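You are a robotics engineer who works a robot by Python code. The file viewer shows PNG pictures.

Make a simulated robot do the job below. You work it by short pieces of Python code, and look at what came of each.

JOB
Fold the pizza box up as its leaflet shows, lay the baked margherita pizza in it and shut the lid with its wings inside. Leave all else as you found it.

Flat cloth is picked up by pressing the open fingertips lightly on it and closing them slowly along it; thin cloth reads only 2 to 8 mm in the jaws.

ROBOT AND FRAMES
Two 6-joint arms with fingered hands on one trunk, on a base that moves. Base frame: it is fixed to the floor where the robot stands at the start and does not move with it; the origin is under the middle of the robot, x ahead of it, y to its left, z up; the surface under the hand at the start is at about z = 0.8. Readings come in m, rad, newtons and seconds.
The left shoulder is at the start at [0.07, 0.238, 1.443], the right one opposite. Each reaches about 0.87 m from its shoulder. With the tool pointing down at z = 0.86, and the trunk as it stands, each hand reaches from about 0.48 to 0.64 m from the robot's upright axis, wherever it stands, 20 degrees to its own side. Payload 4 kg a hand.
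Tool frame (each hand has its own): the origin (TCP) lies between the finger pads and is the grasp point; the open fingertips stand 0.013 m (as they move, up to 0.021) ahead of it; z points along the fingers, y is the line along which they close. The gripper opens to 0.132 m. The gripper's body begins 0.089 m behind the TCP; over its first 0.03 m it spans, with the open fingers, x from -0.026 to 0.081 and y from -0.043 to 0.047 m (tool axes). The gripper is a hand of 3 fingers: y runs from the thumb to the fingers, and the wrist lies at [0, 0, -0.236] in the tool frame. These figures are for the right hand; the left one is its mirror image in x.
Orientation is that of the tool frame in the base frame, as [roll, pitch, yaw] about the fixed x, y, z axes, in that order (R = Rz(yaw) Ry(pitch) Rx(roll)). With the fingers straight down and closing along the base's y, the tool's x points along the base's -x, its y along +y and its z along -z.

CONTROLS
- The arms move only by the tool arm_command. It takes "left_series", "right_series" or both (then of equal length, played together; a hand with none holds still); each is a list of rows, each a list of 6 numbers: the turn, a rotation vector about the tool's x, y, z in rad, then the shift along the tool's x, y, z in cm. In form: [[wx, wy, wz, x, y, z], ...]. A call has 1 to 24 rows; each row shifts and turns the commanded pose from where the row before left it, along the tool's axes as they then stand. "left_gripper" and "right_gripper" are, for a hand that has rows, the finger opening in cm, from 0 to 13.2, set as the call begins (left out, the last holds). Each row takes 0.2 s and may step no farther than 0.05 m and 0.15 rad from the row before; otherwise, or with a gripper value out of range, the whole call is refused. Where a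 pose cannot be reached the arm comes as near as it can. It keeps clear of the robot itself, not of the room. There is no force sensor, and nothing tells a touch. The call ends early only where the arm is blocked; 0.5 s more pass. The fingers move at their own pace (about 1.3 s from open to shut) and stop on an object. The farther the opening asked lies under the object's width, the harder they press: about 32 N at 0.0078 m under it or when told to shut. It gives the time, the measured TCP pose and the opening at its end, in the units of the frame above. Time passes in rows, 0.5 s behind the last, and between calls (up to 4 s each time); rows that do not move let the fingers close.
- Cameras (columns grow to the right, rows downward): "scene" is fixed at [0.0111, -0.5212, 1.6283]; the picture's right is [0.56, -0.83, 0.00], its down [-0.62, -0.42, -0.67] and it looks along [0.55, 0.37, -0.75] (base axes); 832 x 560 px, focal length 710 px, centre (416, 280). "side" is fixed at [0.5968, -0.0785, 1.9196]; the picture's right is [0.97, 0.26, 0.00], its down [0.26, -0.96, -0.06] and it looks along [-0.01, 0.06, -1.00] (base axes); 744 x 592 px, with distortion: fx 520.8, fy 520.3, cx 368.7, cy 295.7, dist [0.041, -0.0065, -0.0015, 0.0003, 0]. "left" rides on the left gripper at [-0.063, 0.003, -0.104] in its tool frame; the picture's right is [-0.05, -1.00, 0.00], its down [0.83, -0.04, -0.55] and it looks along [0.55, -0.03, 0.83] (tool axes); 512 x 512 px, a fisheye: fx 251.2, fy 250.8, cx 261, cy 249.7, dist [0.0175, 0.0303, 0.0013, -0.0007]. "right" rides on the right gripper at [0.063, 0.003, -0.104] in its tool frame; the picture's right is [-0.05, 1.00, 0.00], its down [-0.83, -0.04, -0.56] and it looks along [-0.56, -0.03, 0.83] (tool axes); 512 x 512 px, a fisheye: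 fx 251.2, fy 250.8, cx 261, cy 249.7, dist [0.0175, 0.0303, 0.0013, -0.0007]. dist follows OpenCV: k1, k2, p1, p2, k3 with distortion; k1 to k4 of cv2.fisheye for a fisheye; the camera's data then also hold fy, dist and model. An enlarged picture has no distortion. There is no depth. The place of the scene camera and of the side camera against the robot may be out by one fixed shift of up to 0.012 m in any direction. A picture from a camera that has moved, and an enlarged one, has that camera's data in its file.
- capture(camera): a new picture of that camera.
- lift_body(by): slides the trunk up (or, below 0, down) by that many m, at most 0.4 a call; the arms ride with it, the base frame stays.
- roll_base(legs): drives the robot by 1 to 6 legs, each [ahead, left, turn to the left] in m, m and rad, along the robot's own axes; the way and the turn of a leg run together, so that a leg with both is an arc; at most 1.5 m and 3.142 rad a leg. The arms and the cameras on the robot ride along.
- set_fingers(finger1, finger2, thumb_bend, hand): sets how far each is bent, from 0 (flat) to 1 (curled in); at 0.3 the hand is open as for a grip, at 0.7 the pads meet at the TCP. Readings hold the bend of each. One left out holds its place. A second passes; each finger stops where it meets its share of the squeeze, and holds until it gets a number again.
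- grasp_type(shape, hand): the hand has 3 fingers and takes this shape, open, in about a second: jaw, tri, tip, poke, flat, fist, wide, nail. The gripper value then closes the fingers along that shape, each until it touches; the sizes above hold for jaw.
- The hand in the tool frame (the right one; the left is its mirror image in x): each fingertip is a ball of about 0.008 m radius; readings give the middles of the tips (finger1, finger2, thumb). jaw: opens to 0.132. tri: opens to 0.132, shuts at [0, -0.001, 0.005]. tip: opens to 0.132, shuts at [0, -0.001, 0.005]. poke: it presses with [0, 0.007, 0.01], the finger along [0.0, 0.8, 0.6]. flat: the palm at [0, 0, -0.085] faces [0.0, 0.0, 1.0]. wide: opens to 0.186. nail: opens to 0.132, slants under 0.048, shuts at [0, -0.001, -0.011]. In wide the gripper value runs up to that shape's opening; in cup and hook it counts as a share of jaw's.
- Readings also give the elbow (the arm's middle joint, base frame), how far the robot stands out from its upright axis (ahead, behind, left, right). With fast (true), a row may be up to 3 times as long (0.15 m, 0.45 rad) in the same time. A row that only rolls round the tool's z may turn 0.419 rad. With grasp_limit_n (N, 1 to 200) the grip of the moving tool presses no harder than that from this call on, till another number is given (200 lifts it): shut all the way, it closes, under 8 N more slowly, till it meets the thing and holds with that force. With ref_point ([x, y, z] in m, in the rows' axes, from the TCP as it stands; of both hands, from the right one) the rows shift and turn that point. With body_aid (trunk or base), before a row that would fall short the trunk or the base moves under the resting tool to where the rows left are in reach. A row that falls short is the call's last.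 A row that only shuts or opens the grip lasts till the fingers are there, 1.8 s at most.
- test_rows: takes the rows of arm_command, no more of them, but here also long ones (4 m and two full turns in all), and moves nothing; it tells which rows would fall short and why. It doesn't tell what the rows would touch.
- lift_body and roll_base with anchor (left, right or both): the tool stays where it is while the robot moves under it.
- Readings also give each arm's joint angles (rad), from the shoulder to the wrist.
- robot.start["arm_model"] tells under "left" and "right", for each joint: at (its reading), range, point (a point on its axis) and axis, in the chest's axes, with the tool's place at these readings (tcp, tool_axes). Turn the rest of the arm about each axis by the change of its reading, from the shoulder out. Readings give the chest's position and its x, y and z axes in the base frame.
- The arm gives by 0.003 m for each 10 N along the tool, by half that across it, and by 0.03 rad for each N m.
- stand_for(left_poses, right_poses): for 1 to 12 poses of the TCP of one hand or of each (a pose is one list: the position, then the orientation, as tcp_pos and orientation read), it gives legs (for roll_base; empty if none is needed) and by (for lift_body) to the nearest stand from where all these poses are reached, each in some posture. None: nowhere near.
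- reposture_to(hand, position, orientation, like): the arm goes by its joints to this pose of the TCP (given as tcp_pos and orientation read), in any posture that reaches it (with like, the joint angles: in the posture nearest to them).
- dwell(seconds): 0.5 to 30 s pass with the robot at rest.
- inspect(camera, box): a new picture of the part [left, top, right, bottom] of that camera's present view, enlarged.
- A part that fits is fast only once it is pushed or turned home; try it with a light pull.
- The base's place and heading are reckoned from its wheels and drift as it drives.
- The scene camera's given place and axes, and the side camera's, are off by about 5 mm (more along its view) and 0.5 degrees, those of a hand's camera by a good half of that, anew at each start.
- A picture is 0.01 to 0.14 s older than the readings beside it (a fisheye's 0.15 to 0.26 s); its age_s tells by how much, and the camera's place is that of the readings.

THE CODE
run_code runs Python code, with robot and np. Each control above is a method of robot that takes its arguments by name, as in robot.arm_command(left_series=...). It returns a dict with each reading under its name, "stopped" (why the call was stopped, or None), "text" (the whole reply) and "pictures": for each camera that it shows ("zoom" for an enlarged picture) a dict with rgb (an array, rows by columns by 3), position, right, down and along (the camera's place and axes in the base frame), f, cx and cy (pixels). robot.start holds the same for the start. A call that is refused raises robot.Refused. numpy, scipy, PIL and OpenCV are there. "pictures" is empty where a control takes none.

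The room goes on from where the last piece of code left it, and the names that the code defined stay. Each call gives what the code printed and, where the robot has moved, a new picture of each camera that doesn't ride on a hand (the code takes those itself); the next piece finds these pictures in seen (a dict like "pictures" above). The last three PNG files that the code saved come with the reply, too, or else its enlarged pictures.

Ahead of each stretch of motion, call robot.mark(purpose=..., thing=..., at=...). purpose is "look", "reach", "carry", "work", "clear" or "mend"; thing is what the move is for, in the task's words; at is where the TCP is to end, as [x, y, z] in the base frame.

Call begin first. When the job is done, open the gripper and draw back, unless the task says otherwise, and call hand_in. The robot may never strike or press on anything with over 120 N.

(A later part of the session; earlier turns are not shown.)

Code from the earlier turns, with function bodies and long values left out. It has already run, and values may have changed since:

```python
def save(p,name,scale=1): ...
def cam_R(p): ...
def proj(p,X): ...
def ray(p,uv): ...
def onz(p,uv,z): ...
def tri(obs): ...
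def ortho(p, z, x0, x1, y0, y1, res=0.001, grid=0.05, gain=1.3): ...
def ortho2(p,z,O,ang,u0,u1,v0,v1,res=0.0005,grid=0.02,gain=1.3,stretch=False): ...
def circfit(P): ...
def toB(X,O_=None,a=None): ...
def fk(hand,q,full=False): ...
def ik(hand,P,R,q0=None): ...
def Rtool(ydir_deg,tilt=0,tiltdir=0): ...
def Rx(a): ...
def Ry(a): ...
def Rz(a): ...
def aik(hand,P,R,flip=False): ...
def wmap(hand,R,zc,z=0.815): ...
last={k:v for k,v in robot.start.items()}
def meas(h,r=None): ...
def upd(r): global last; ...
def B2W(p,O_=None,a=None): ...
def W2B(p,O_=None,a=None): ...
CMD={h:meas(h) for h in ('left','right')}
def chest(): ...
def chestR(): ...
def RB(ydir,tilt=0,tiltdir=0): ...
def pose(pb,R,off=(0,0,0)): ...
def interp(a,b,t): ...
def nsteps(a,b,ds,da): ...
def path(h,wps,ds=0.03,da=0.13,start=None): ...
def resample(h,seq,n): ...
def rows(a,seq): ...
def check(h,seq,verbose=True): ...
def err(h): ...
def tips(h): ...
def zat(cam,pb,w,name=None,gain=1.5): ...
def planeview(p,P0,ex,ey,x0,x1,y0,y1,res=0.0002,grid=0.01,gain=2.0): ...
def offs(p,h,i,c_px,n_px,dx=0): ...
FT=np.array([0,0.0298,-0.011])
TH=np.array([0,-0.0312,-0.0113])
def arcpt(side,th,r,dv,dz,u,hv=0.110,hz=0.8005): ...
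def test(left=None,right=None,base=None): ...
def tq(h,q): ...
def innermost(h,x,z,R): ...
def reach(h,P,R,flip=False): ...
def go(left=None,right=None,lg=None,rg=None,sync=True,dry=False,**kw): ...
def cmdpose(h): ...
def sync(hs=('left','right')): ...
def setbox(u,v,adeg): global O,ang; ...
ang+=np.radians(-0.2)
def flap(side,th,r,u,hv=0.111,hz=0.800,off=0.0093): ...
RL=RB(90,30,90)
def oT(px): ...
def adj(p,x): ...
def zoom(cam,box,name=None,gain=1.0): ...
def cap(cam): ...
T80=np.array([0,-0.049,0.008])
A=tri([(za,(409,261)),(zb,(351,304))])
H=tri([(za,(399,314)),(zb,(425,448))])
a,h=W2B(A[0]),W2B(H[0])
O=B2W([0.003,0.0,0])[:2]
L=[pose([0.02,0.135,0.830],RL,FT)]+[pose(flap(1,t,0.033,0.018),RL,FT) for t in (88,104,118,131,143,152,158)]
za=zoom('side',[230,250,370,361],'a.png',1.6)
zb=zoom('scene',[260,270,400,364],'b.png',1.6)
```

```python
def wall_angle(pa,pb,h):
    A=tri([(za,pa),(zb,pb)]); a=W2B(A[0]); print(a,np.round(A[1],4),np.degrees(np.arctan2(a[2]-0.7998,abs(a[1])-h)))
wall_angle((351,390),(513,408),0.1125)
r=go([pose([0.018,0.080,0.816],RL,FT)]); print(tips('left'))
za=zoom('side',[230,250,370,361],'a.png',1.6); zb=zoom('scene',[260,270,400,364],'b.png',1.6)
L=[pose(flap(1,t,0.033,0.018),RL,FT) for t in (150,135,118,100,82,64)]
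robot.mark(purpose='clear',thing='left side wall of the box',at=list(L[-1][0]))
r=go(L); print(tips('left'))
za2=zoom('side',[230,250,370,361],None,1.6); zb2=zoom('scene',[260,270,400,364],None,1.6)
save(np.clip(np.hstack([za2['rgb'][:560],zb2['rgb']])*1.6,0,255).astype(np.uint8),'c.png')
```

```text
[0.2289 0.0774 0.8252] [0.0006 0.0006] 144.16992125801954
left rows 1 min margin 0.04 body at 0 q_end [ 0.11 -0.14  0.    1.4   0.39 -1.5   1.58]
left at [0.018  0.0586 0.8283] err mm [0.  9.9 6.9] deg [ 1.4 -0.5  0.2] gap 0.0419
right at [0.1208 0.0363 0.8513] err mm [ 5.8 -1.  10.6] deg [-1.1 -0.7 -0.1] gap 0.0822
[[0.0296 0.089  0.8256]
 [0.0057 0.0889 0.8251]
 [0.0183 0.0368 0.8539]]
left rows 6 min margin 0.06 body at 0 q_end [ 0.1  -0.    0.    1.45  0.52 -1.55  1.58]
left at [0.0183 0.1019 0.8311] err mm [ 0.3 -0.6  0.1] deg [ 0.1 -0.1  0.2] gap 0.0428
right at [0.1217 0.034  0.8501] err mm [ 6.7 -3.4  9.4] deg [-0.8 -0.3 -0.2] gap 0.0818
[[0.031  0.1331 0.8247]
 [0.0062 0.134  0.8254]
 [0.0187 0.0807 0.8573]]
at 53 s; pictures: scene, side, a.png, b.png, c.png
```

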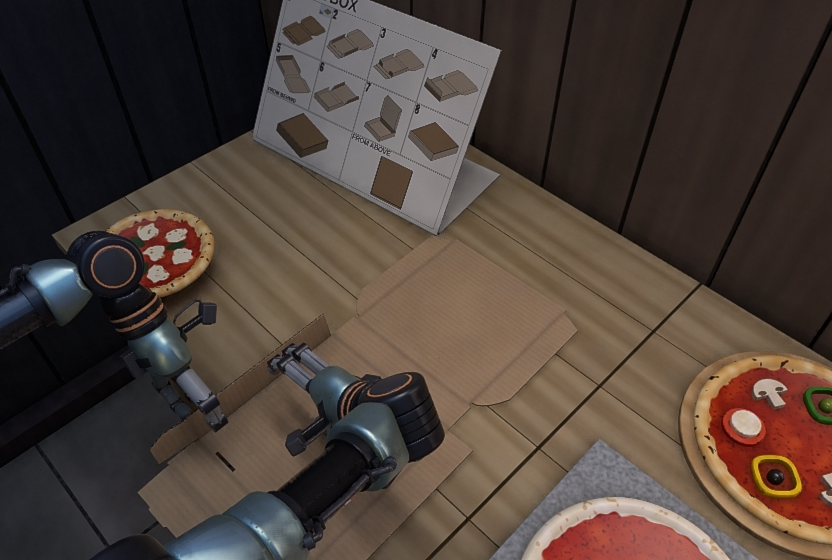

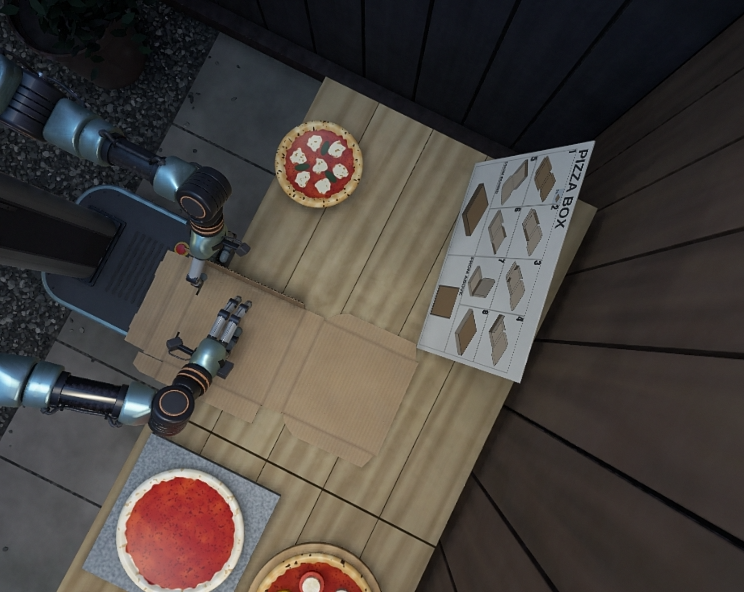

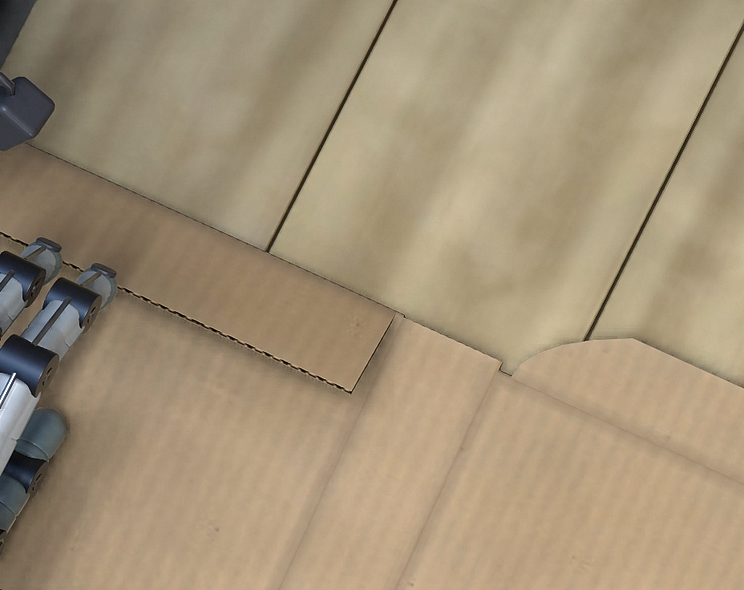

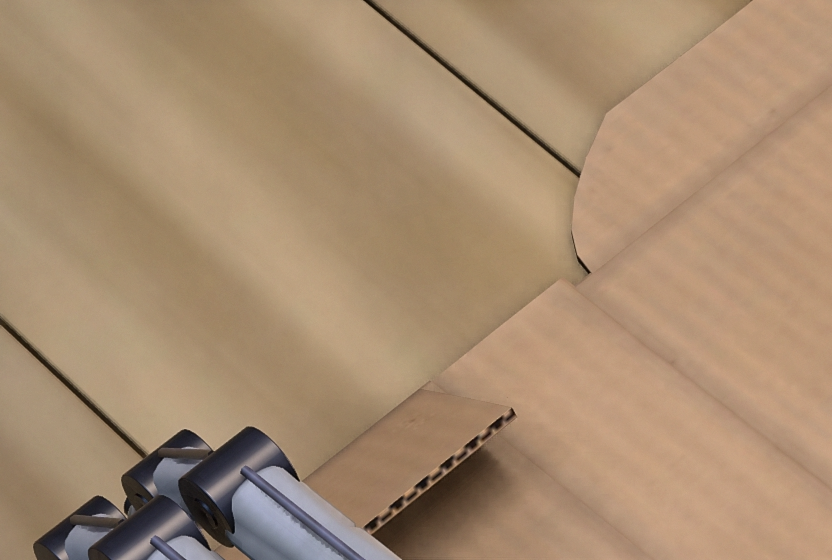

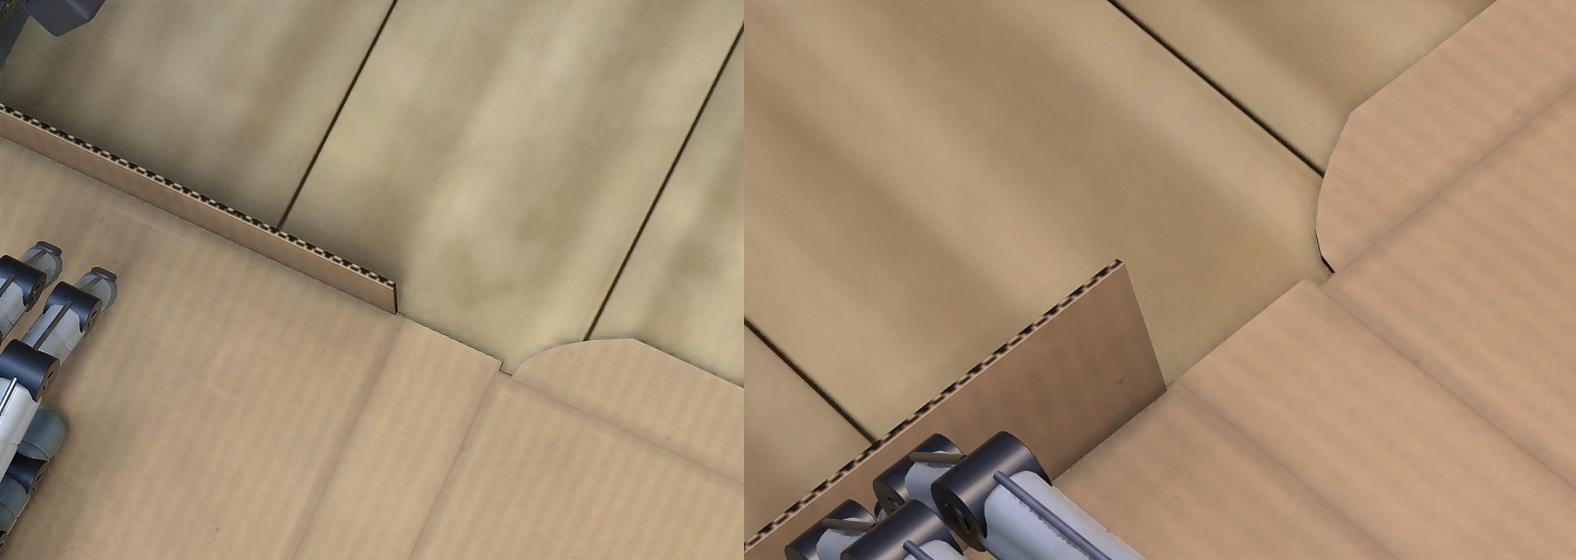

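```python
za,zb=za2,zb2; wall_angle((396,284),(1121-744,261),0.1125)
F80=np.array([0,0.048,0.005]); RLh=RB(90,45,90); RR=RB(90,30,-90)
Pm,Rm=meas('right'); P0,R0=CMD['right']
Rr=[(P0+0.8*(Pm-P0),R0),(Pm+np.array([0,0,0.015]),R0)]
Rr+=path('right',[pose([0.05,-0.12,0.86],RB(90,36,-90),TH),pose([0.014,-0.17,0.82],RR,TH),pose([0.014,-0.17,0.786],RR,TH)+(0.018,)],ds=0.04,start=Rr[-1])
L=path('left',[pose([0.018,0.15,0.85],RL,FT),pose([0.03,0.135,0.875],RB(90,35,90),F80),pose([0.085,0.07,0.865],RLh,F80),pose([0.112,-0.008,0.826],RLh,F80),pose([0.112,-0.008,0.801],RLh,F80)+(0.007,)],ds=0.03)
print(len(L),len(Rr))
for a,b in zip(L,Rr+[Rr[-1]]*9): print(W2B(a[0]),W2B(b[0]))
go(L,Rr,sync=False,dry=True)
```

```text
[0.2292 0.123  0.8404] [0.0005 0.0005] 75.55344257788876
14 10
[0.018  0.1187 0.8554] [0.1204 0.0346 0.8482]
[0.024  0.1086 0.881 ] [0.1217 0.034  0.8651]
[0.03   0.0985 0.9066] [0.1038 0.0034 0.8661]
[0.0483 0.0789 0.9052] [ 0.0858 -0.0271  0.8671]
[0.0667 0.0592 0.9039] [ 0.0679 -0.0576  0.8682]
[0.085  0.0396 0.9025] [ 0.05   -0.0881  0.8692]
[0.0917 0.0201 0.8927] [ 0.032  -0.1127  0.8475]
[0.0985 0.0006 0.883 ] [ 0.014  -0.1373  0.8258]
[ 0.1052 -0.0189  0.8732] [ 0.014  -0.1373  0.8088]
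[ 0.112  -0.0384  0.8635] [ 0.014  -0.1373  0.7918]
[ 0.112  -0.0384  0.8572] [ 0.014  -0.1373  0.7918]
[ 0.112  -0.0384  0.851 ] [ 0.014  -0.1373  0.7918]
[ 0.112  -0.0384  0.8447] [ 0.014  -0.1373  0.7918]
[ 0.112  -0.0384  0.8385] [ 0.014  -0.1373  0.7918]
left rows 14 min margin 0.06 body at 9 q_end [ 0.5  -0.15  0.    0.78  0.68 -1.28  1.47]
right rows 14 min margin 0.05 body at 3 q_end [ 0.14 -0.    0.    1.29  0.52 -1.46 -1.66]
at 53 s; pictures: scene, side
```

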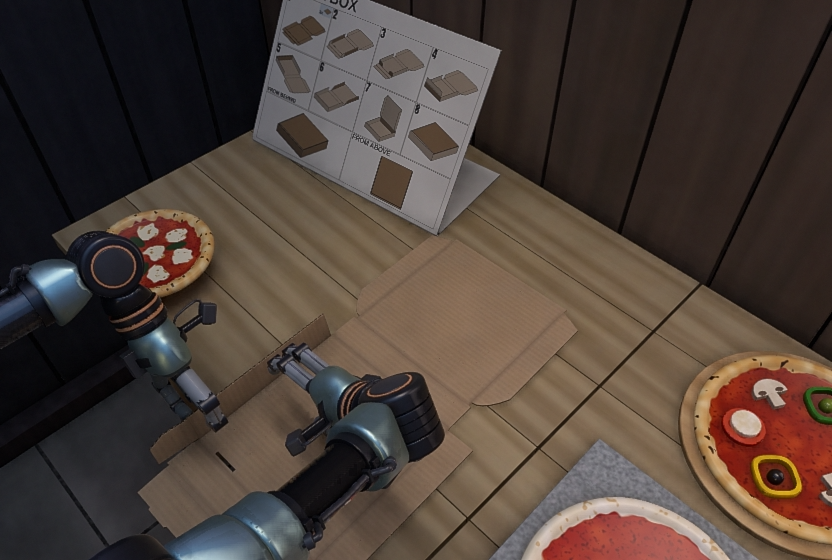

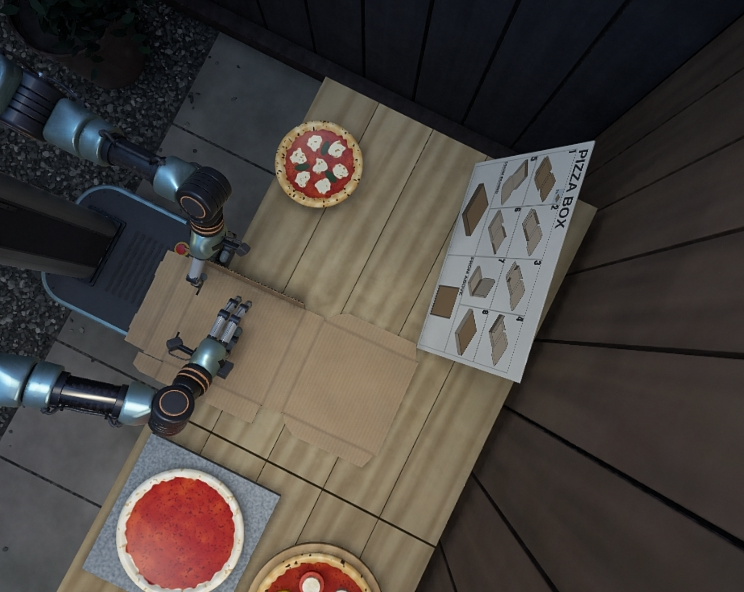

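```python
L=[interp(CMD['left'],L[0],0.6)]+L
robot.mark(purpose='reach',thing='right side wall of the box',at=list(Rr[-1][0]))
r=go(L,Rr,lg=8.0,rg=4.4,sync=False); print(tips('left'),tips('right'))
ps=zoom('side',[110,220,460,500]);save(ortho2(ps,0.801,O,ang,-0.12,0.30,-0.19,0.19,res=0.0005,grid=0.02,stretch=2.5),'a.png')
pr=cap('right'); save(ortho2(pr,0.801,O,ang,-0.08,0.25,-0.22,0.05,res=0.0004,grid=0.01,gain=1.8),'b.png')
```

```text
left rows 15 min margin 0.06 body at 10 q_end [ 0.5  -0.15  0.    0.78  0.68 -1.28  1.47]
right rows 15 min margin 0.05 body at 3 q_end [ 0.14 -0.    0.    1.29  0.52 -1.46 -1.66]
left at [ 0.115  -0.0374  0.8459] err mm [3.  1.  7.4] deg [0.7 0.1 0.4] gap 0.0756
right at [ 0.0139 -0.136   0.7914] err mm [-0.1  1.3 -0.4] deg [-0.  -0.1 -0.3] gap 0.0422
[[ 0.1266 -0.0098  0.8116]
 [ 0.1029 -0.0087  0.8104]
 [ 0.1155 -0.0758  0.8767]] [[ 0.0012 -0.1147  0.8153]
 [ 0.026  -0.1149  0.8147]
 [ 0.0139 -0.1689  0.7865]]
at 58 s; pictures: scene, side, a.png, b.png
```

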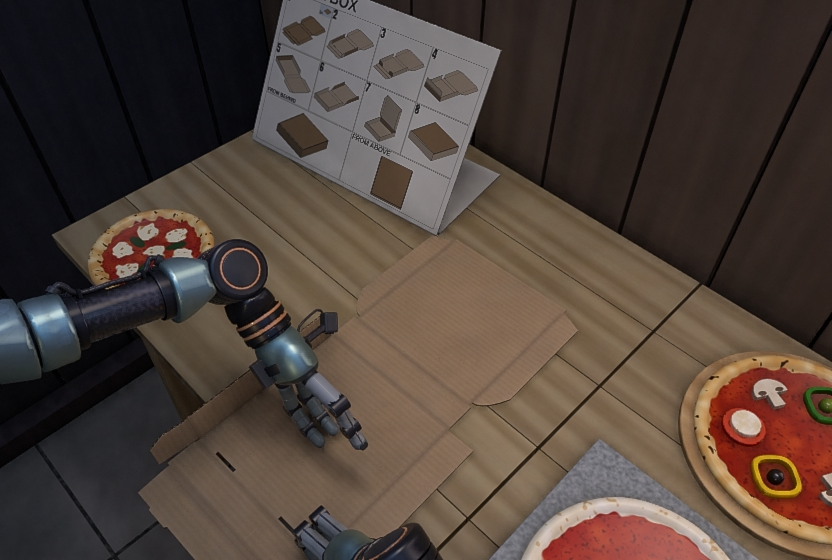

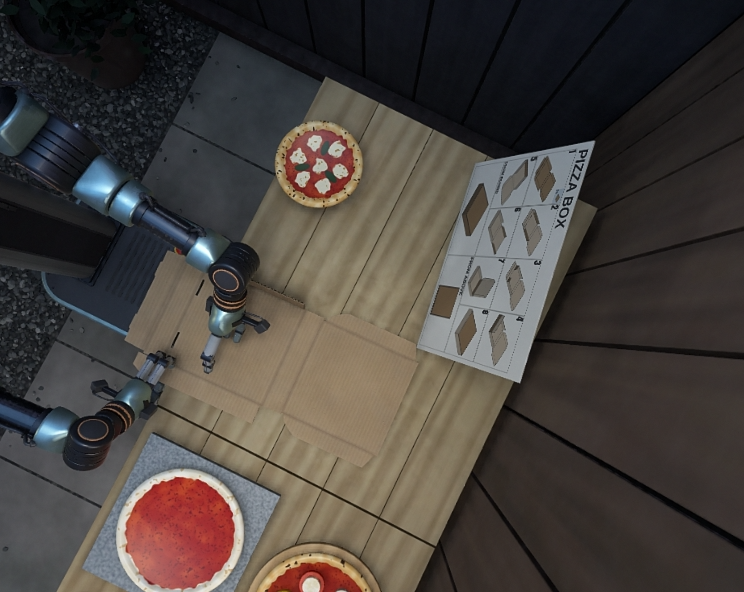

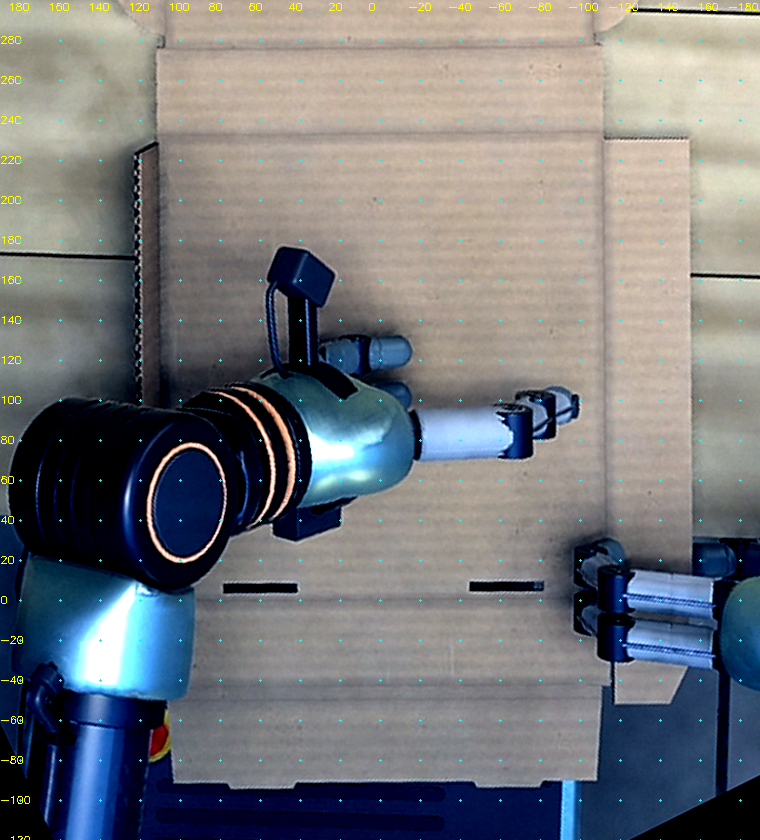

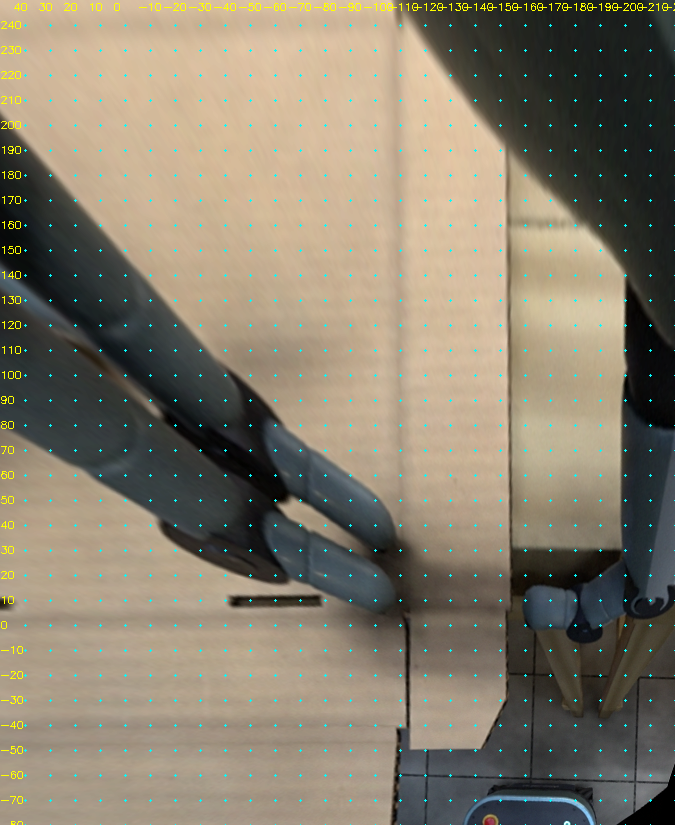

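```python
O=B2W([0.001,-0.001,0])[:2]
def RRt(t): return RB(90,30+8*np.clip((t-60)/70,0,1),-90)
Rr=[pose([0.013,-0.157,0.786],RR,TH),pose([0.013,-0.147,0.786],RR,TH)]
Rr+=[pose(flap(-1,t,0.036-0.002*np.clip(t/120,0,1),0.013+0.017*np.clip((t-45)/45,0,1)),RRt(t),TH) for t in (0,10,21,33,46,60,75,90,105,119,132,144,154,162)]
P0,R0=CMD['left']
robot.mark(purpose='work',thing='right side wall of the box',at=list(Rr[-1][0]))
r=go([(P0+np.array([0,0,-0.002]),R0)],Rr+[Rr[-1]]*4,sync=False); print(tips('right'))
za=zoom('side',[200,360,340,471],'a.png',1.6); zb=zoom('scene',[380,380,520,474],'b.png',1.6);zat('right',[0.03,-0.09,0.82],250,'c.png',2);
```

```text
left rows 20 min margin 0.08 body at 0 q_end [ 0.51 -0.16  0.    0.76  0.68 -1.27  1.46]
right rows 20 min margin 0.04 body at 15 q_end [ 0.19 -0.14  0.    1.28  0.53 -1.48 -1.62]
left at [ 0.1155 -0.038   0.8492] err mm [ 4.5 -0.6 12.7] deg [ 1.1 -0.9 -0. ] gap 0.0816
right at [ 0.0307 -0.0561  0.838 ] err mm [ 0.7 -6.1  8.3] deg [-1.1 -0.2 -0.3] gap 0.0433
[[ 0.0179 -0.0378  0.8642]
 [ 0.0427 -0.0379  0.8637]
 [ 0.0305 -0.087   0.8324]]
at 62 s; pictures: scene, side, a.png, b.png, c.png
```

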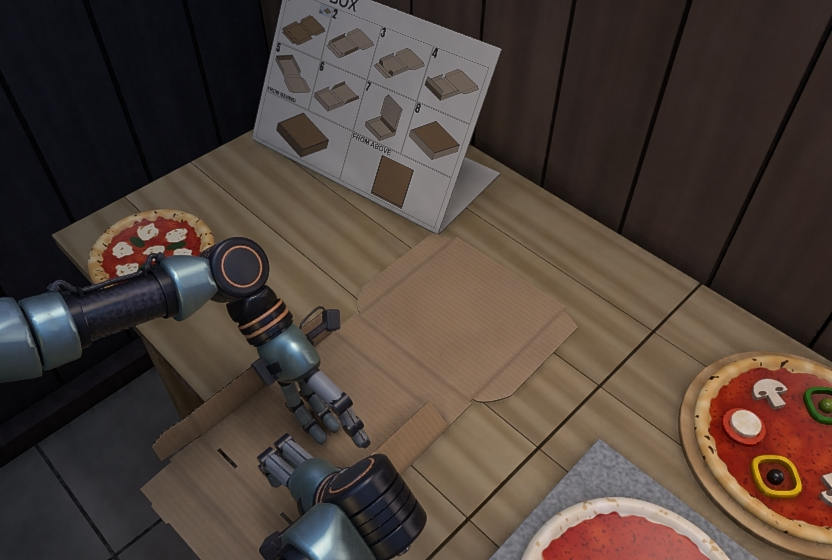

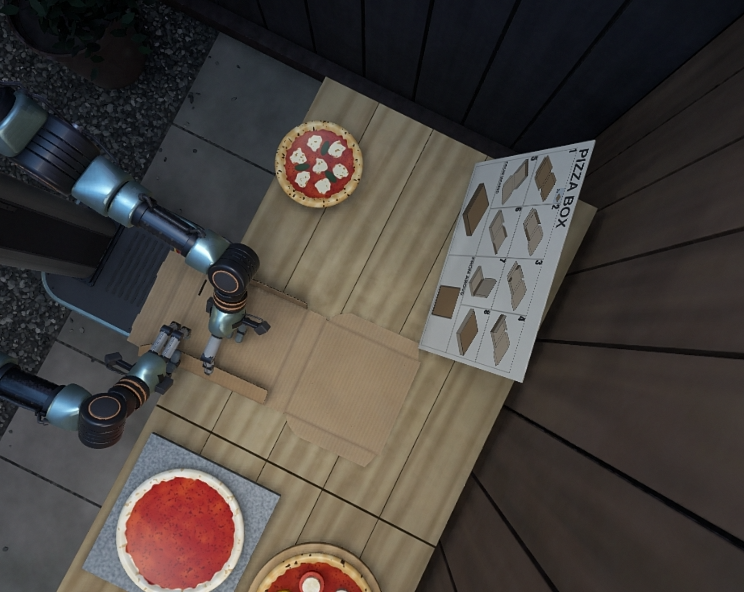

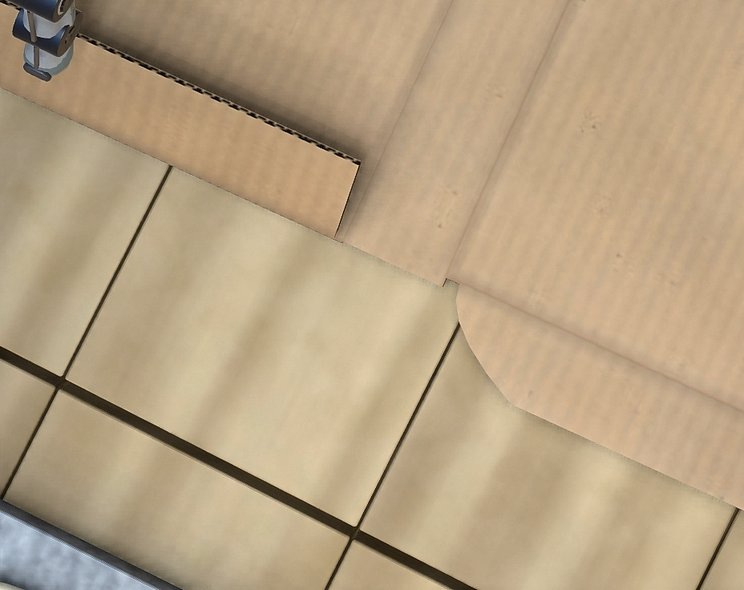

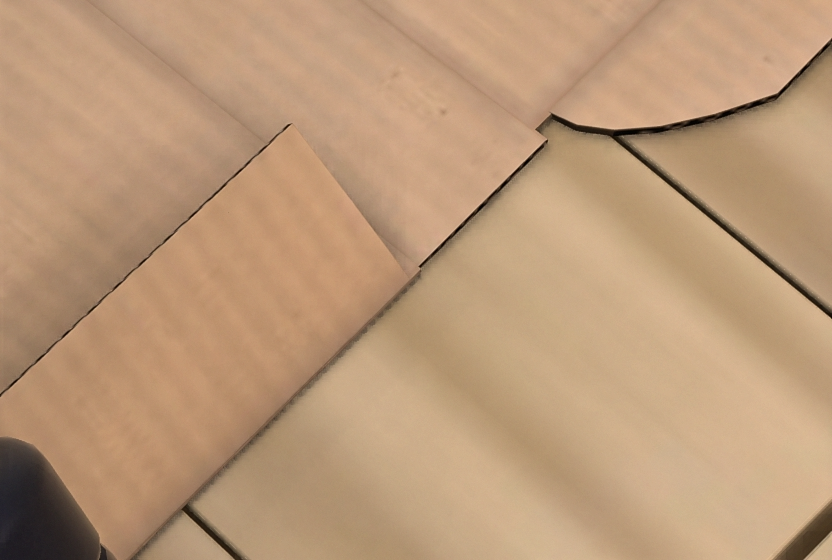

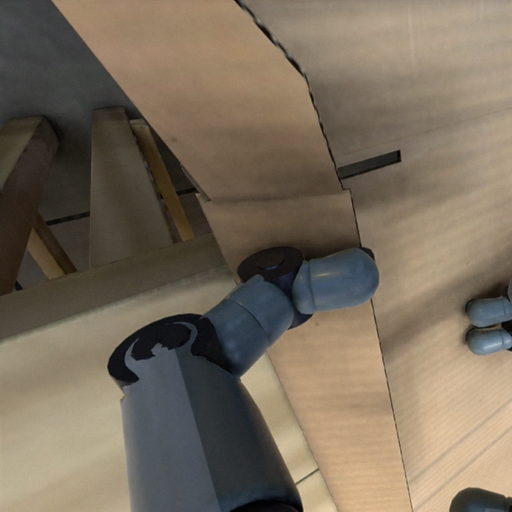

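```python
wall_angle((360,161),(291,124),0.111)
Rr=[pose(flap(-1,t,0.034,0.03),RRt(t),TH) for t in (148,130,110,90,70)]+[pose([0.01,-0.14,0.826],RR,TH),pose([-0.012,-0.141,0.824],RR,TH),pose([-0.031,-0.139,0.823],RR,TH)]
robot.mark(purpose='reach',thing='right ear of the box',at=list(Rr[-1][0]))
r=go(right=Rr); print(tips('right'))
za=zoom('side',[200,360,340,471],None,1.6); zb=zoom('scene',[380,380,520,474],None,1.6)
save(np.clip(np.hstack([za['rgb'][:560],zb['rgb']])*1.6,0,255).astype(np.uint8),'c.png')
ps=zoom('side',[110,220,460,500]);save(ortho2(ps,0.801,O,ang,-0.12,0.30,-0.19,0.19,res=0.0005,grid=0.02,stretch=2.5),'a.png')
zat('right',[0.0,-0.10,0.82],280,'b.png',2);
```

```text
[ 0.234  -0.072   0.8243] [0.0008 0.0008] 147.90226284773476
right rows 8 min margin 0.05 body at 0 q_end [-0.02 -0.09  0.    1.58  0.43 -1.58 -1.59]
left at [ 0.1167 -0.0375  0.8485] err mm [ 5.7 -0.1 12. ] deg [ 1.  -0.6  0.2] gap 0.0798
right at [-0.031  -0.1066  0.8285] err mm [-0.  -0.3 -0.3] deg [-0.2 -0.1 -0. ] gap 0.0426
[[-0.0438 -0.0853  0.8523]
 [-0.019  -0.0854  0.8518]
 [-0.0307 -0.1402  0.8238]]
at 64 s; pictures: scene, side, c.png, a.png, b.png
```

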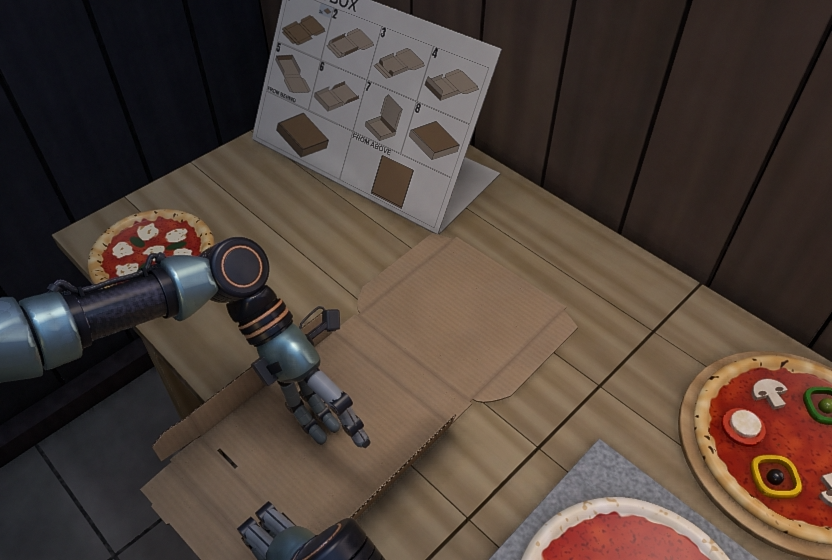

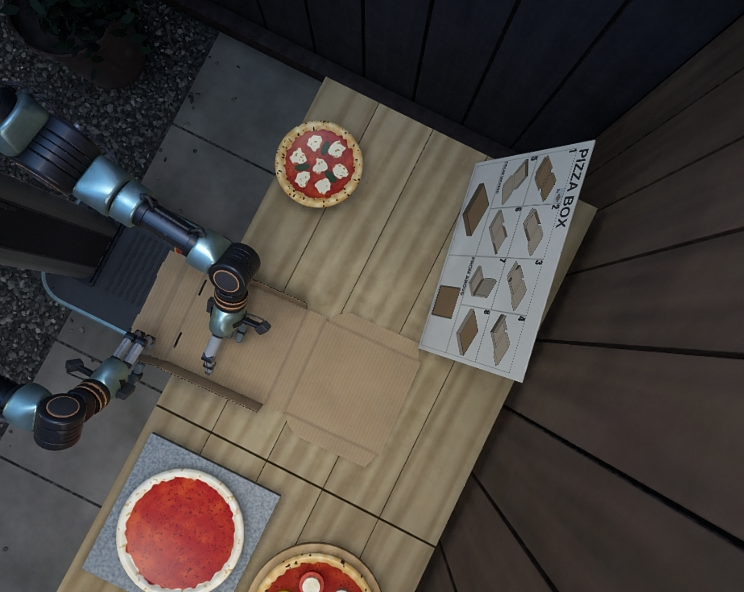

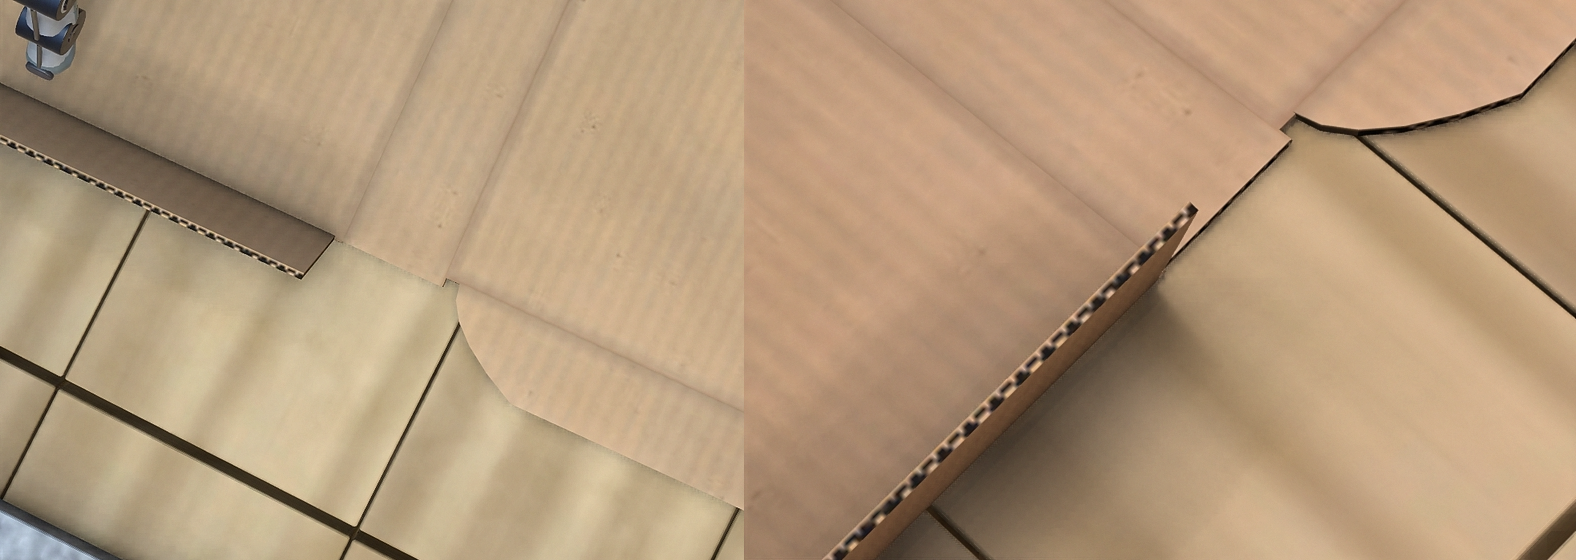

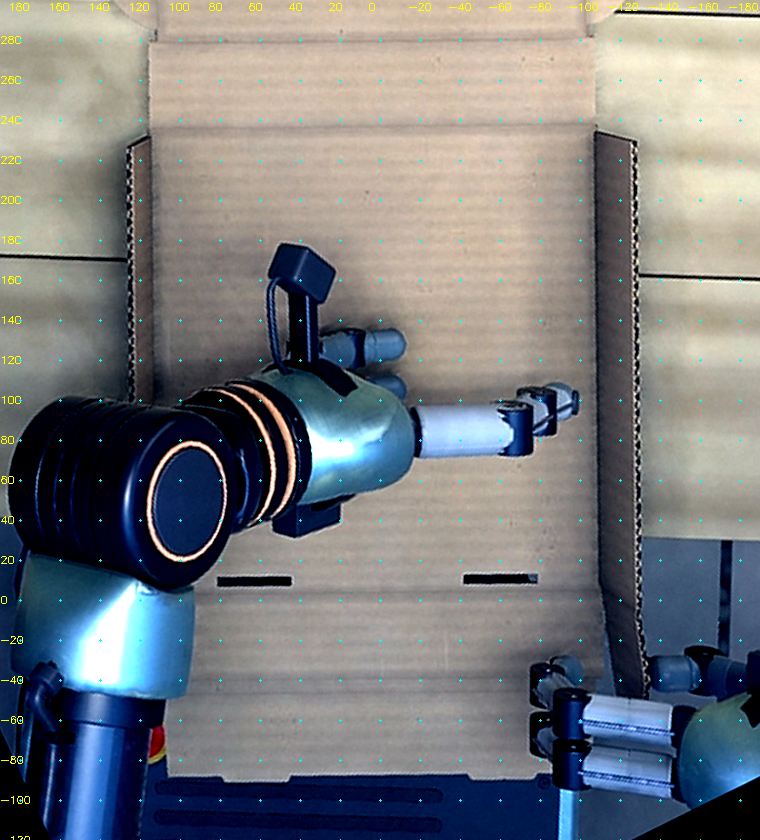

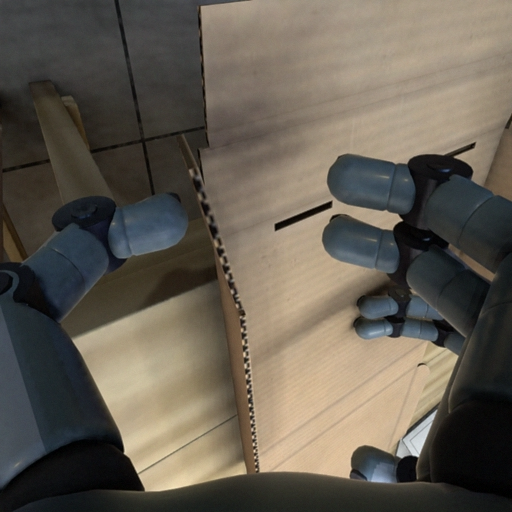

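```python
O=B2W([0.004,0.002,0])[:2]; ang+=np.radians(0.4)
wall_angle((302,276),(1193-744,206),0.111)
def earpt(side,psi,thw=76,rho=0.026,l=0.036,off=0.0093):
    t,p=np.radians(thw),np.radians(psi)
    er=np.array([0,side*np.cos(t),np.sin(t)]); n=np.array([0,-side*np.sin(t),np.cos(t)]); eu=np.array([1.,0,0])
    return np.array([0.003,side*0.111,0.800])+rho*er+l*(-np.cos(p)*eu+np.sin(p)*n)+off*(-np.sin(p)*eu-np.cos(p)*n)
def Rear(psi):
    f=np.clip(psi/110,0,1); return RB(90-45*f,30+10*f,-90-18*f)
Rr=[pose(earpt(-1,p,thw=77),Rear(p),TH) for p in (0,15,30,45,60,75,90,103,115,126)]
for p in Rr[-3:]: print(W2B(p[0]+p[1]@TH),W2B(p[0]+p[1]@np.array([-0.012,0.07,-0.053])))
robot.mark(purpose='work',thing='right ear of the box',at=list(Rr[-1][0]))
r=go(right=Rr); print(tips('right'))
zat('scene',[0.03,-0.08,0.83],220,'a.png',2);zat('right',[0.01,-0.09,0.83],220,'b.png',2);zat('left',[0.01,-0.09,0.83],200,'c.png',2);
```

```text
[ 0.2296 -0.1208  0.842 ] [0.0003 0.0003] 76.96306533862737
[ 0.002  -0.0806  0.8337] [ 0.0655 -0.0577  0.9207]
[ 0.0098 -0.0812  0.8336] [ 0.0754 -0.0625  0.92  ]
[ 0.0166 -0.0831  0.8331] [ 0.0823 -0.0644  0.9195]
right rows 10 min margin 0.01 body at 4 q_end [ 0.07 -0.13  0.    1.45  0.55 -1.34 -0.9 ]
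left at [ 0.1125 -0.0406  0.8489] err mm [ 5.7 -0.4 12.4] deg [ 1.  -0.6  0.3] gap 0.0803
right at [ 0.0388 -0.0606  0.8429] err mm [-0.2 -0.3  0.6] deg [ 0.  -0.  -0.2] gap 0.0424
[[ 0.0468 -0.0437  0.8717]
 [ 0.065  -0.0586  0.8639]
 [ 0.0166 -0.0844  0.8348]]
at 67 s; pictures: scene, side, a.png, b.png, c.png
```

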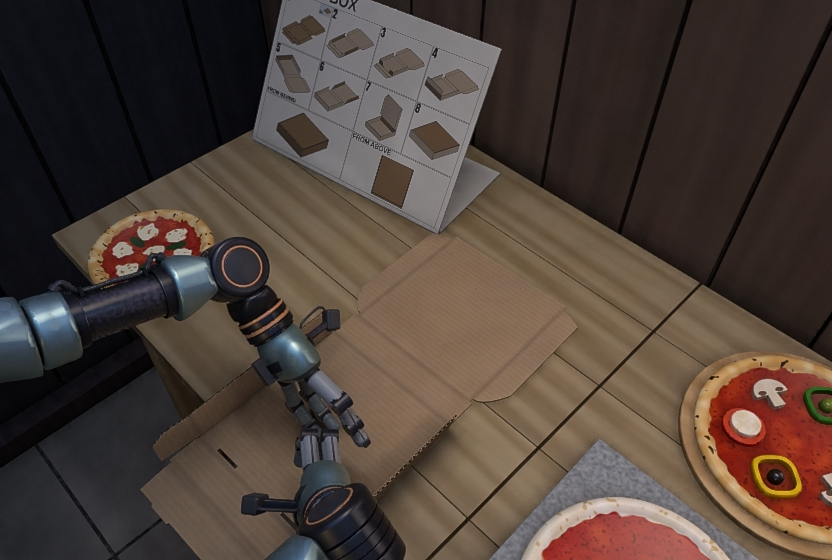

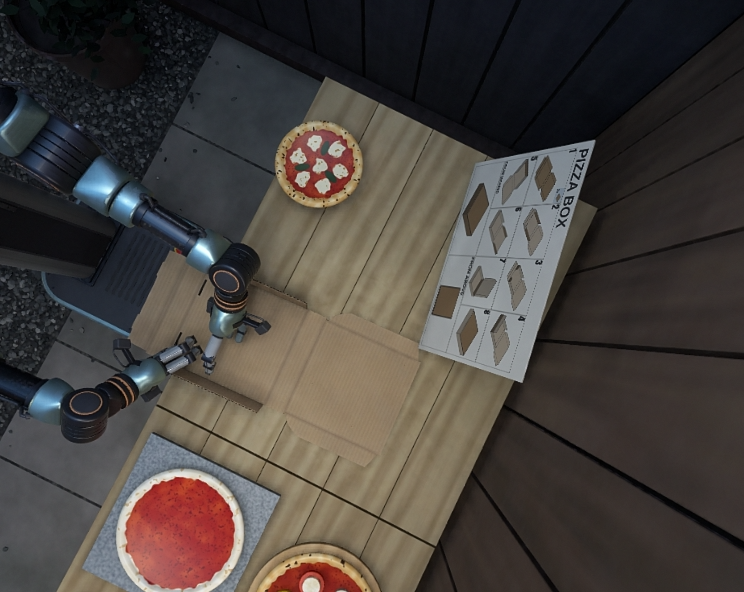

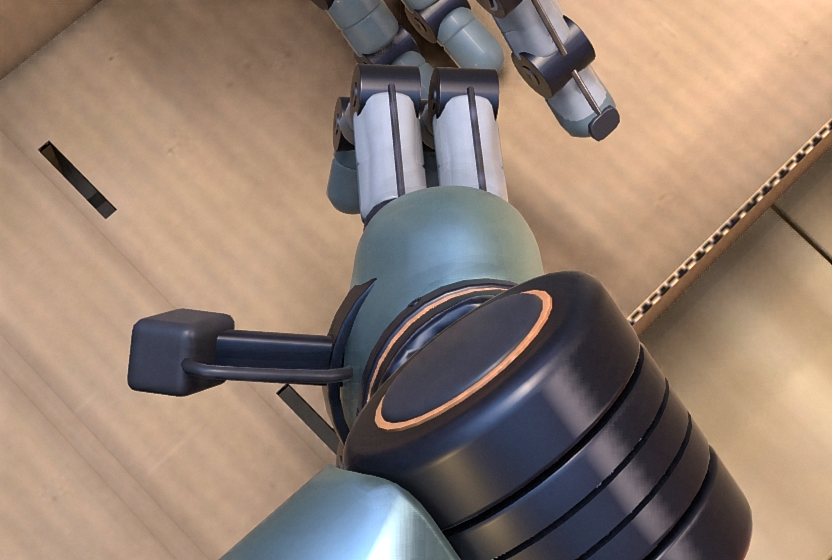

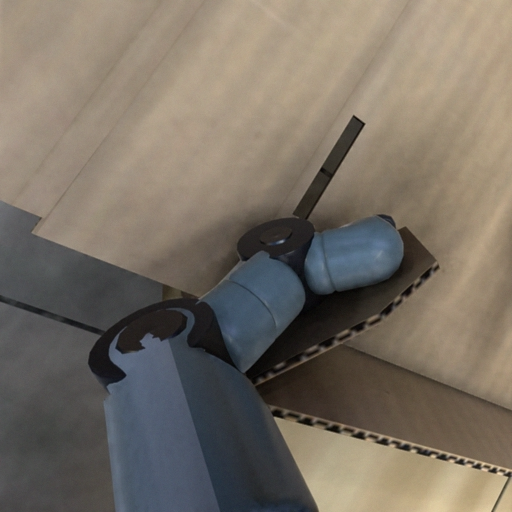

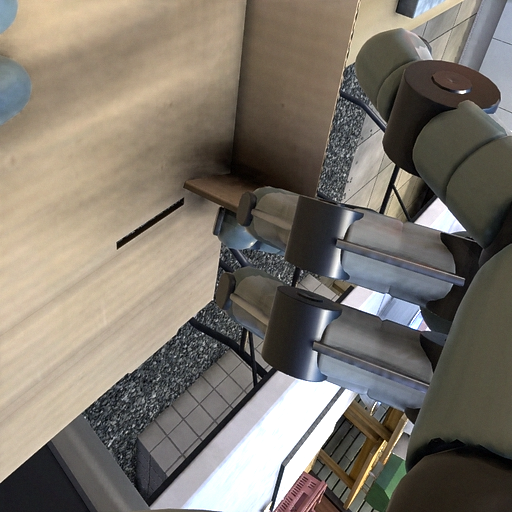

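```python
def RF(alpha,roll,side=1):
    return Rz(ang)@Ry(-np.radians(alpha))@Rx(-side*np.radians(roll))@Rtool(0)
print(Rz(-ang)@RF(45,30))
RE=Rear(126)
Rr=[pose(earpt(-1,p,thw=77),RE,TH) for p in (108,88,68)]+[pose(earpt(-1,62,thw=77)+[0,0,0.02],RE,TH),pose([-0.015,-0.085,0.875],RE,TH),pose([0.0,-0.08,0.885],RE,TH)]
Pm,Rm=meas('left'); P0,R0=CMD['left']
L=[CMD['left']]*2+[(P0+0.9*(Pm-P0),R0),(Pm+np.array([0,0,0.025]),R0)]
L+=path('left',[pose([0.08,0.04,0.915],RB(80,42,92)),pose([-0.01,0.16,0.915],RF(40,30))],ds=0.04,da=0.145,start=L[-1])
Rr+=[Rr[-1]]+path('right',[pose([0.06,-0.06,0.875],RE,TH),pose([0.12,-0.045,0.828],RE,T80)],ds=0.025,start=Rr[-1])
for a,b in zip(L,Rr+[Rr[-1]]*19): print(W2B(a[0]),W2B(b[0]))
go(L,Rr,sync=False,dry=True)
# front wall path, for a reach test only
FOJ=lambda s:np.array([0.012,s/2,0.005])
def fpose(u,z,al,s,v=0.055,roll=35): return pose([u,v,0.8+z],RF(al,roll),FOJ(s))
FP=[fpose(-0.105,-0.02,70,0.062),fpose(-0.075,-0.02,70,0.062),fpose(-0.077,0.035,72,0.062),fpose(-0.034,0.072,72,0.062),fpose(0.009,0.075,72,0.062),fpose(0.03,0.069,58,0.062),fpose(0.038,0.045,30,0.052),fpose(0.0155,0.014,0,0.025)]
for p in FP: print(reach('left',*p))
print(test(left=L[3::2]+[L[-1],pose([-0.09,0.14,0.87],RF(55,32))]+FP))
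```

```text
[[ 0.3536  0.7071  0.6124]
 [ 0.866  -0.     -0.5   ]
 [-0.3536  0.7071 -0.6124]]
[ 0.1067 -0.0402  0.8365] [ 0.0276 -0.0579  0.8429]
[ 0.1067 -0.0402  0.8365] [ 0.0147 -0.0593  0.8426]
[ 0.1119 -0.0405  0.8477] [ 0.0032 -0.0649  0.8413]
[ 0.1125 -0.0406  0.8739] [ 0.0002 -0.0673  0.8607]
[ 0.1016 -0.0137  0.8876] [ 0.0073 -0.0622  0.8842]
[0.0908 0.0131 0.9013] [ 0.0223 -0.0572  0.8942]
[0.08  0.04  0.915] [ 0.0223 -0.0572  0.8942]
[0.0731 0.0492 0.915 ] [ 0.0423 -0.0505  0.8909]
[0.0662 0.0585 0.915 ] [ 0.0623 -0.0439  0.8875]
[0.0592 0.0677 0.915 ] [ 0.0823 -0.0372  0.8842]
[0.0523 0.0769 0.915 ] [ 0.1048 -0.0331  0.8769]
[0.0454 0.0862 0.915 ] [ 0.1274 -0.029   0.8695]
[0.0385 0.0954 0.915 ] [ 0.1499 -0.025   0.8622]
[0.0315 0.1046 0.915 ] [ 0.1499 -0.025   0.8622]
[0.0246 0.1138 0.915 ] [ 0.1499 -0.025   0.8622]
[0.0177 0.1231 0.915 ] [ 0.1499 -0.025   0.8622]
[0.0108 0.1323 0.915 ] [ 0.1499 -0.025   0.8622]
[0.0038 0.1415 0.915 ] [ 0.1499 -0.025   0.8622]
[-0.0031  0.1508  0.915 ] [ 0.1499 -0.025   0.8622]
[-0.01   0.16   0.915] [ 0.1499 -0.025   0.8622]
left rows 20 min margin 0.06 body at 3 q_end [-0.41  0.27  0.    2.04  0.79 -0.93 -0.22]
right rows 20 min margin -0.01 body at 9 q_end [ 0.47 -0.17  0.    0.96  0.53 -1.22 -0.89]
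right hand would fall short: row 6, 8, 9, 10 (row 6: the arm would meet the robot's body; short by 0.01 m and 0.0 rad; another posture of the arm reaches the last pose; with body_aid the robot looks for a place from which the rows are in reach)
left fingertips at the last pose, as now bent (base frame): [[0.264, -0.01, 0.948], [0.276, 0.009, 0.938], [0.196, 0.012, 0.881]]
right fingertips at the last pose, as now bent (base frame): [[0.37, -0.184, 0.89], [0.385, -0.201, 0.883], [0.333, -0.218, 0.853]]
(array([-0.4755, -0.0938,  0.    ,  1.1506,  2.1814, -0.7506, -2.4345]), np.float64(0.0862248616654154), 'body')
(array([-0.4104, -0.0906,  0.    ,  1.1255,  2.1532, -0.7249, -2.389 ]), np.float64(0.08938657101068022), 'body')
(array([-0.5473, -0.1102,  0.    ,  1.4152,  1.9995, -0.6759, -2.2202]), np.float64(0.06983523969471163), 'body')
(array([-0.5197, -0.1204,  0.    ,  1.5569,  1.7779, -0.6188, -1.9556]), np.float64(0.059601793681042195), 'body')
(array([-0.4109, -0.112 ,  0.    ,  1.5082,  1.7056, -0.5966, -1.8567]), np.float64(0.0680264659644759), 'body')
(array([-0.3745, -0.1225,  0.    ,  1.6347,  1.1122, -0.6343, -1.1448]), np.float64(0.05754804777979913), 'body')
(array([-0.2063, -0.1228,  0.    ,  1.6927,  0.5814, -1.074 , -0.3682]), np.float64(0.05719252229941145), 'body')
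(array([ 0.0714, -0.0909,  0.    ,  1.4394,  0.5212, -1.4986, -0.0005]), np.float64(0.08905733325954283), 'body')
every row is in reach
left fingertips at the last pose, as now bent (base frame): [[0.271, -0.124, 0.828], [0.274, -0.105, 0.815], [0.177, -0.098, 0.822]]
at 67 s; pictures: scene, side
```

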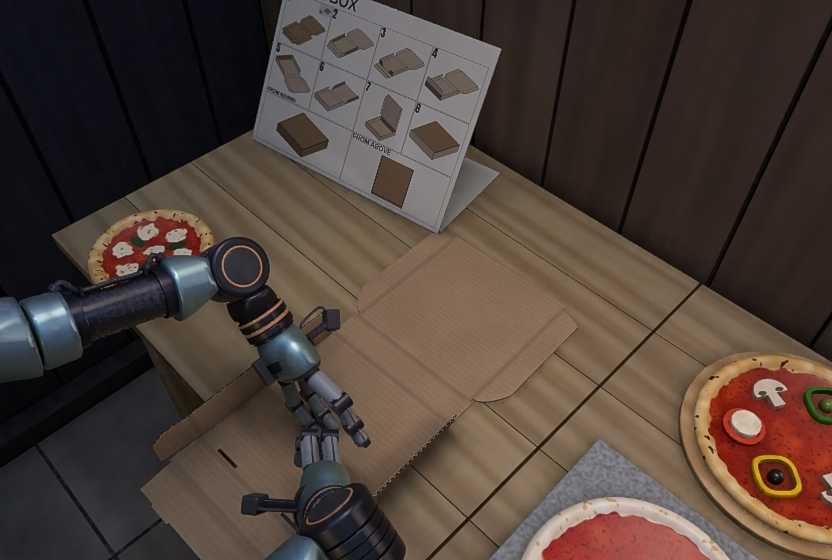

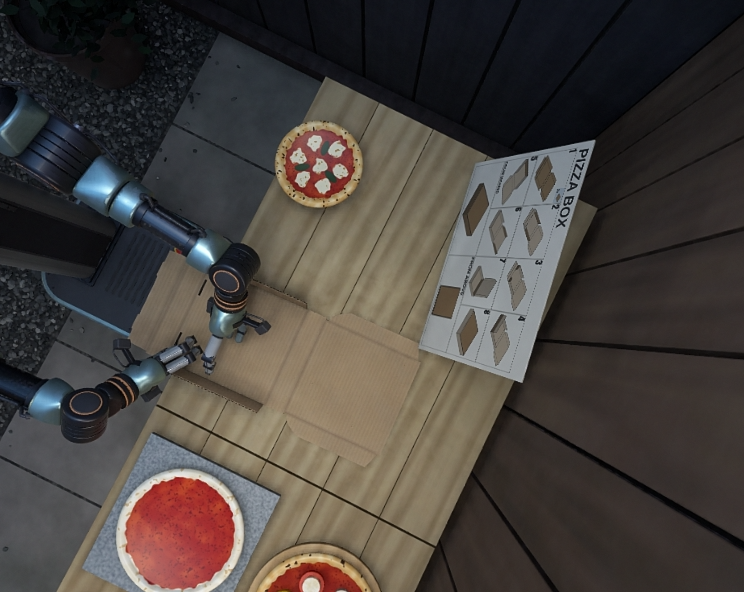

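```python
Rr=[pose(earpt(-1,p,thw=77),RE,TH) for p in (108,88,68)]+[pose(earpt(-1,58,thw=77)+[-0.003,0,0.02],RE,TH),pose([-0.015,-0.103,0.873],RE,TH),pose([0.005,-0.105,0.878],RE,TH)]
Rr+=path('right',[pose([0.07,-0.08,0.868],RE,TH),pose([0.118,-0.048,0.828],RE,T80)],ds=0.02,start=Rr[-1])
L=[CMD['left']]*2+[(P0+0.9*(Pm-P0),R0),(Pm+np.array([0,0,0.025]),R0)]
L+=path('left',[pose([0.075,0.07,0.915],RB(72,40,96)),pose([-0.02,0.16,0.915],RF(40,30))],ds=0.04,da=0.145,start=L[-1])
robot.mark(purpose='reach',thing='left ear of the box',at=list(L[-1][0]))
r=go(L,Rr,sync=False)
r=upd(robot.grasp_type(shape='jaw',hand='left')); print(tips('left'),tips('right'))
ps=zoom('side',[110,220,460,500]);save(ortho2(ps,0.801,O,ang,-0.12,0.30,-0.19,0.19,res=0.0005,grid=0.02,stretch=2.5),'a.png')
save(ortho2(ps,0.845,O,ang,-0.12,0.12,-0.19,0.19,res=0.0004,grid=0.02,gain=1.5),'b.png')
```

```text
left rows 20 min margin 0.06 body at 3 q_end [-0.45  0.28  0.    2.06  0.79 -0.91 -0.22]
right rows 20 min margin 0.03 body at 11 q_end [ 0.46 -0.17  0.    0.97  0.54 -1.23 -0.89]
left at [-0.019   0.1591  0.9154] err mm [ 1.  -0.9  0.4] deg [-0.1  0.1 -0.1] gap 0.0825
right at [ 0.1457 -0.0283  0.8595] err mm [-2.2 -0.4 -2.7] deg [-0.1  0.  -0.2] gap 0.0424
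[[ 0.0359  0.1461  0.9635]
 [ 0.0429  0.1672  0.9541]
 [-0.0734  0.1566  0.8652]] [[ 0.1542 -0.0119  0.8899]
 [ 0.1724 -0.0268  0.8821]
 [ 0.1236 -0.0521  0.8511]]
at 73 s; pictures: scene, side, a.png, b.png
```

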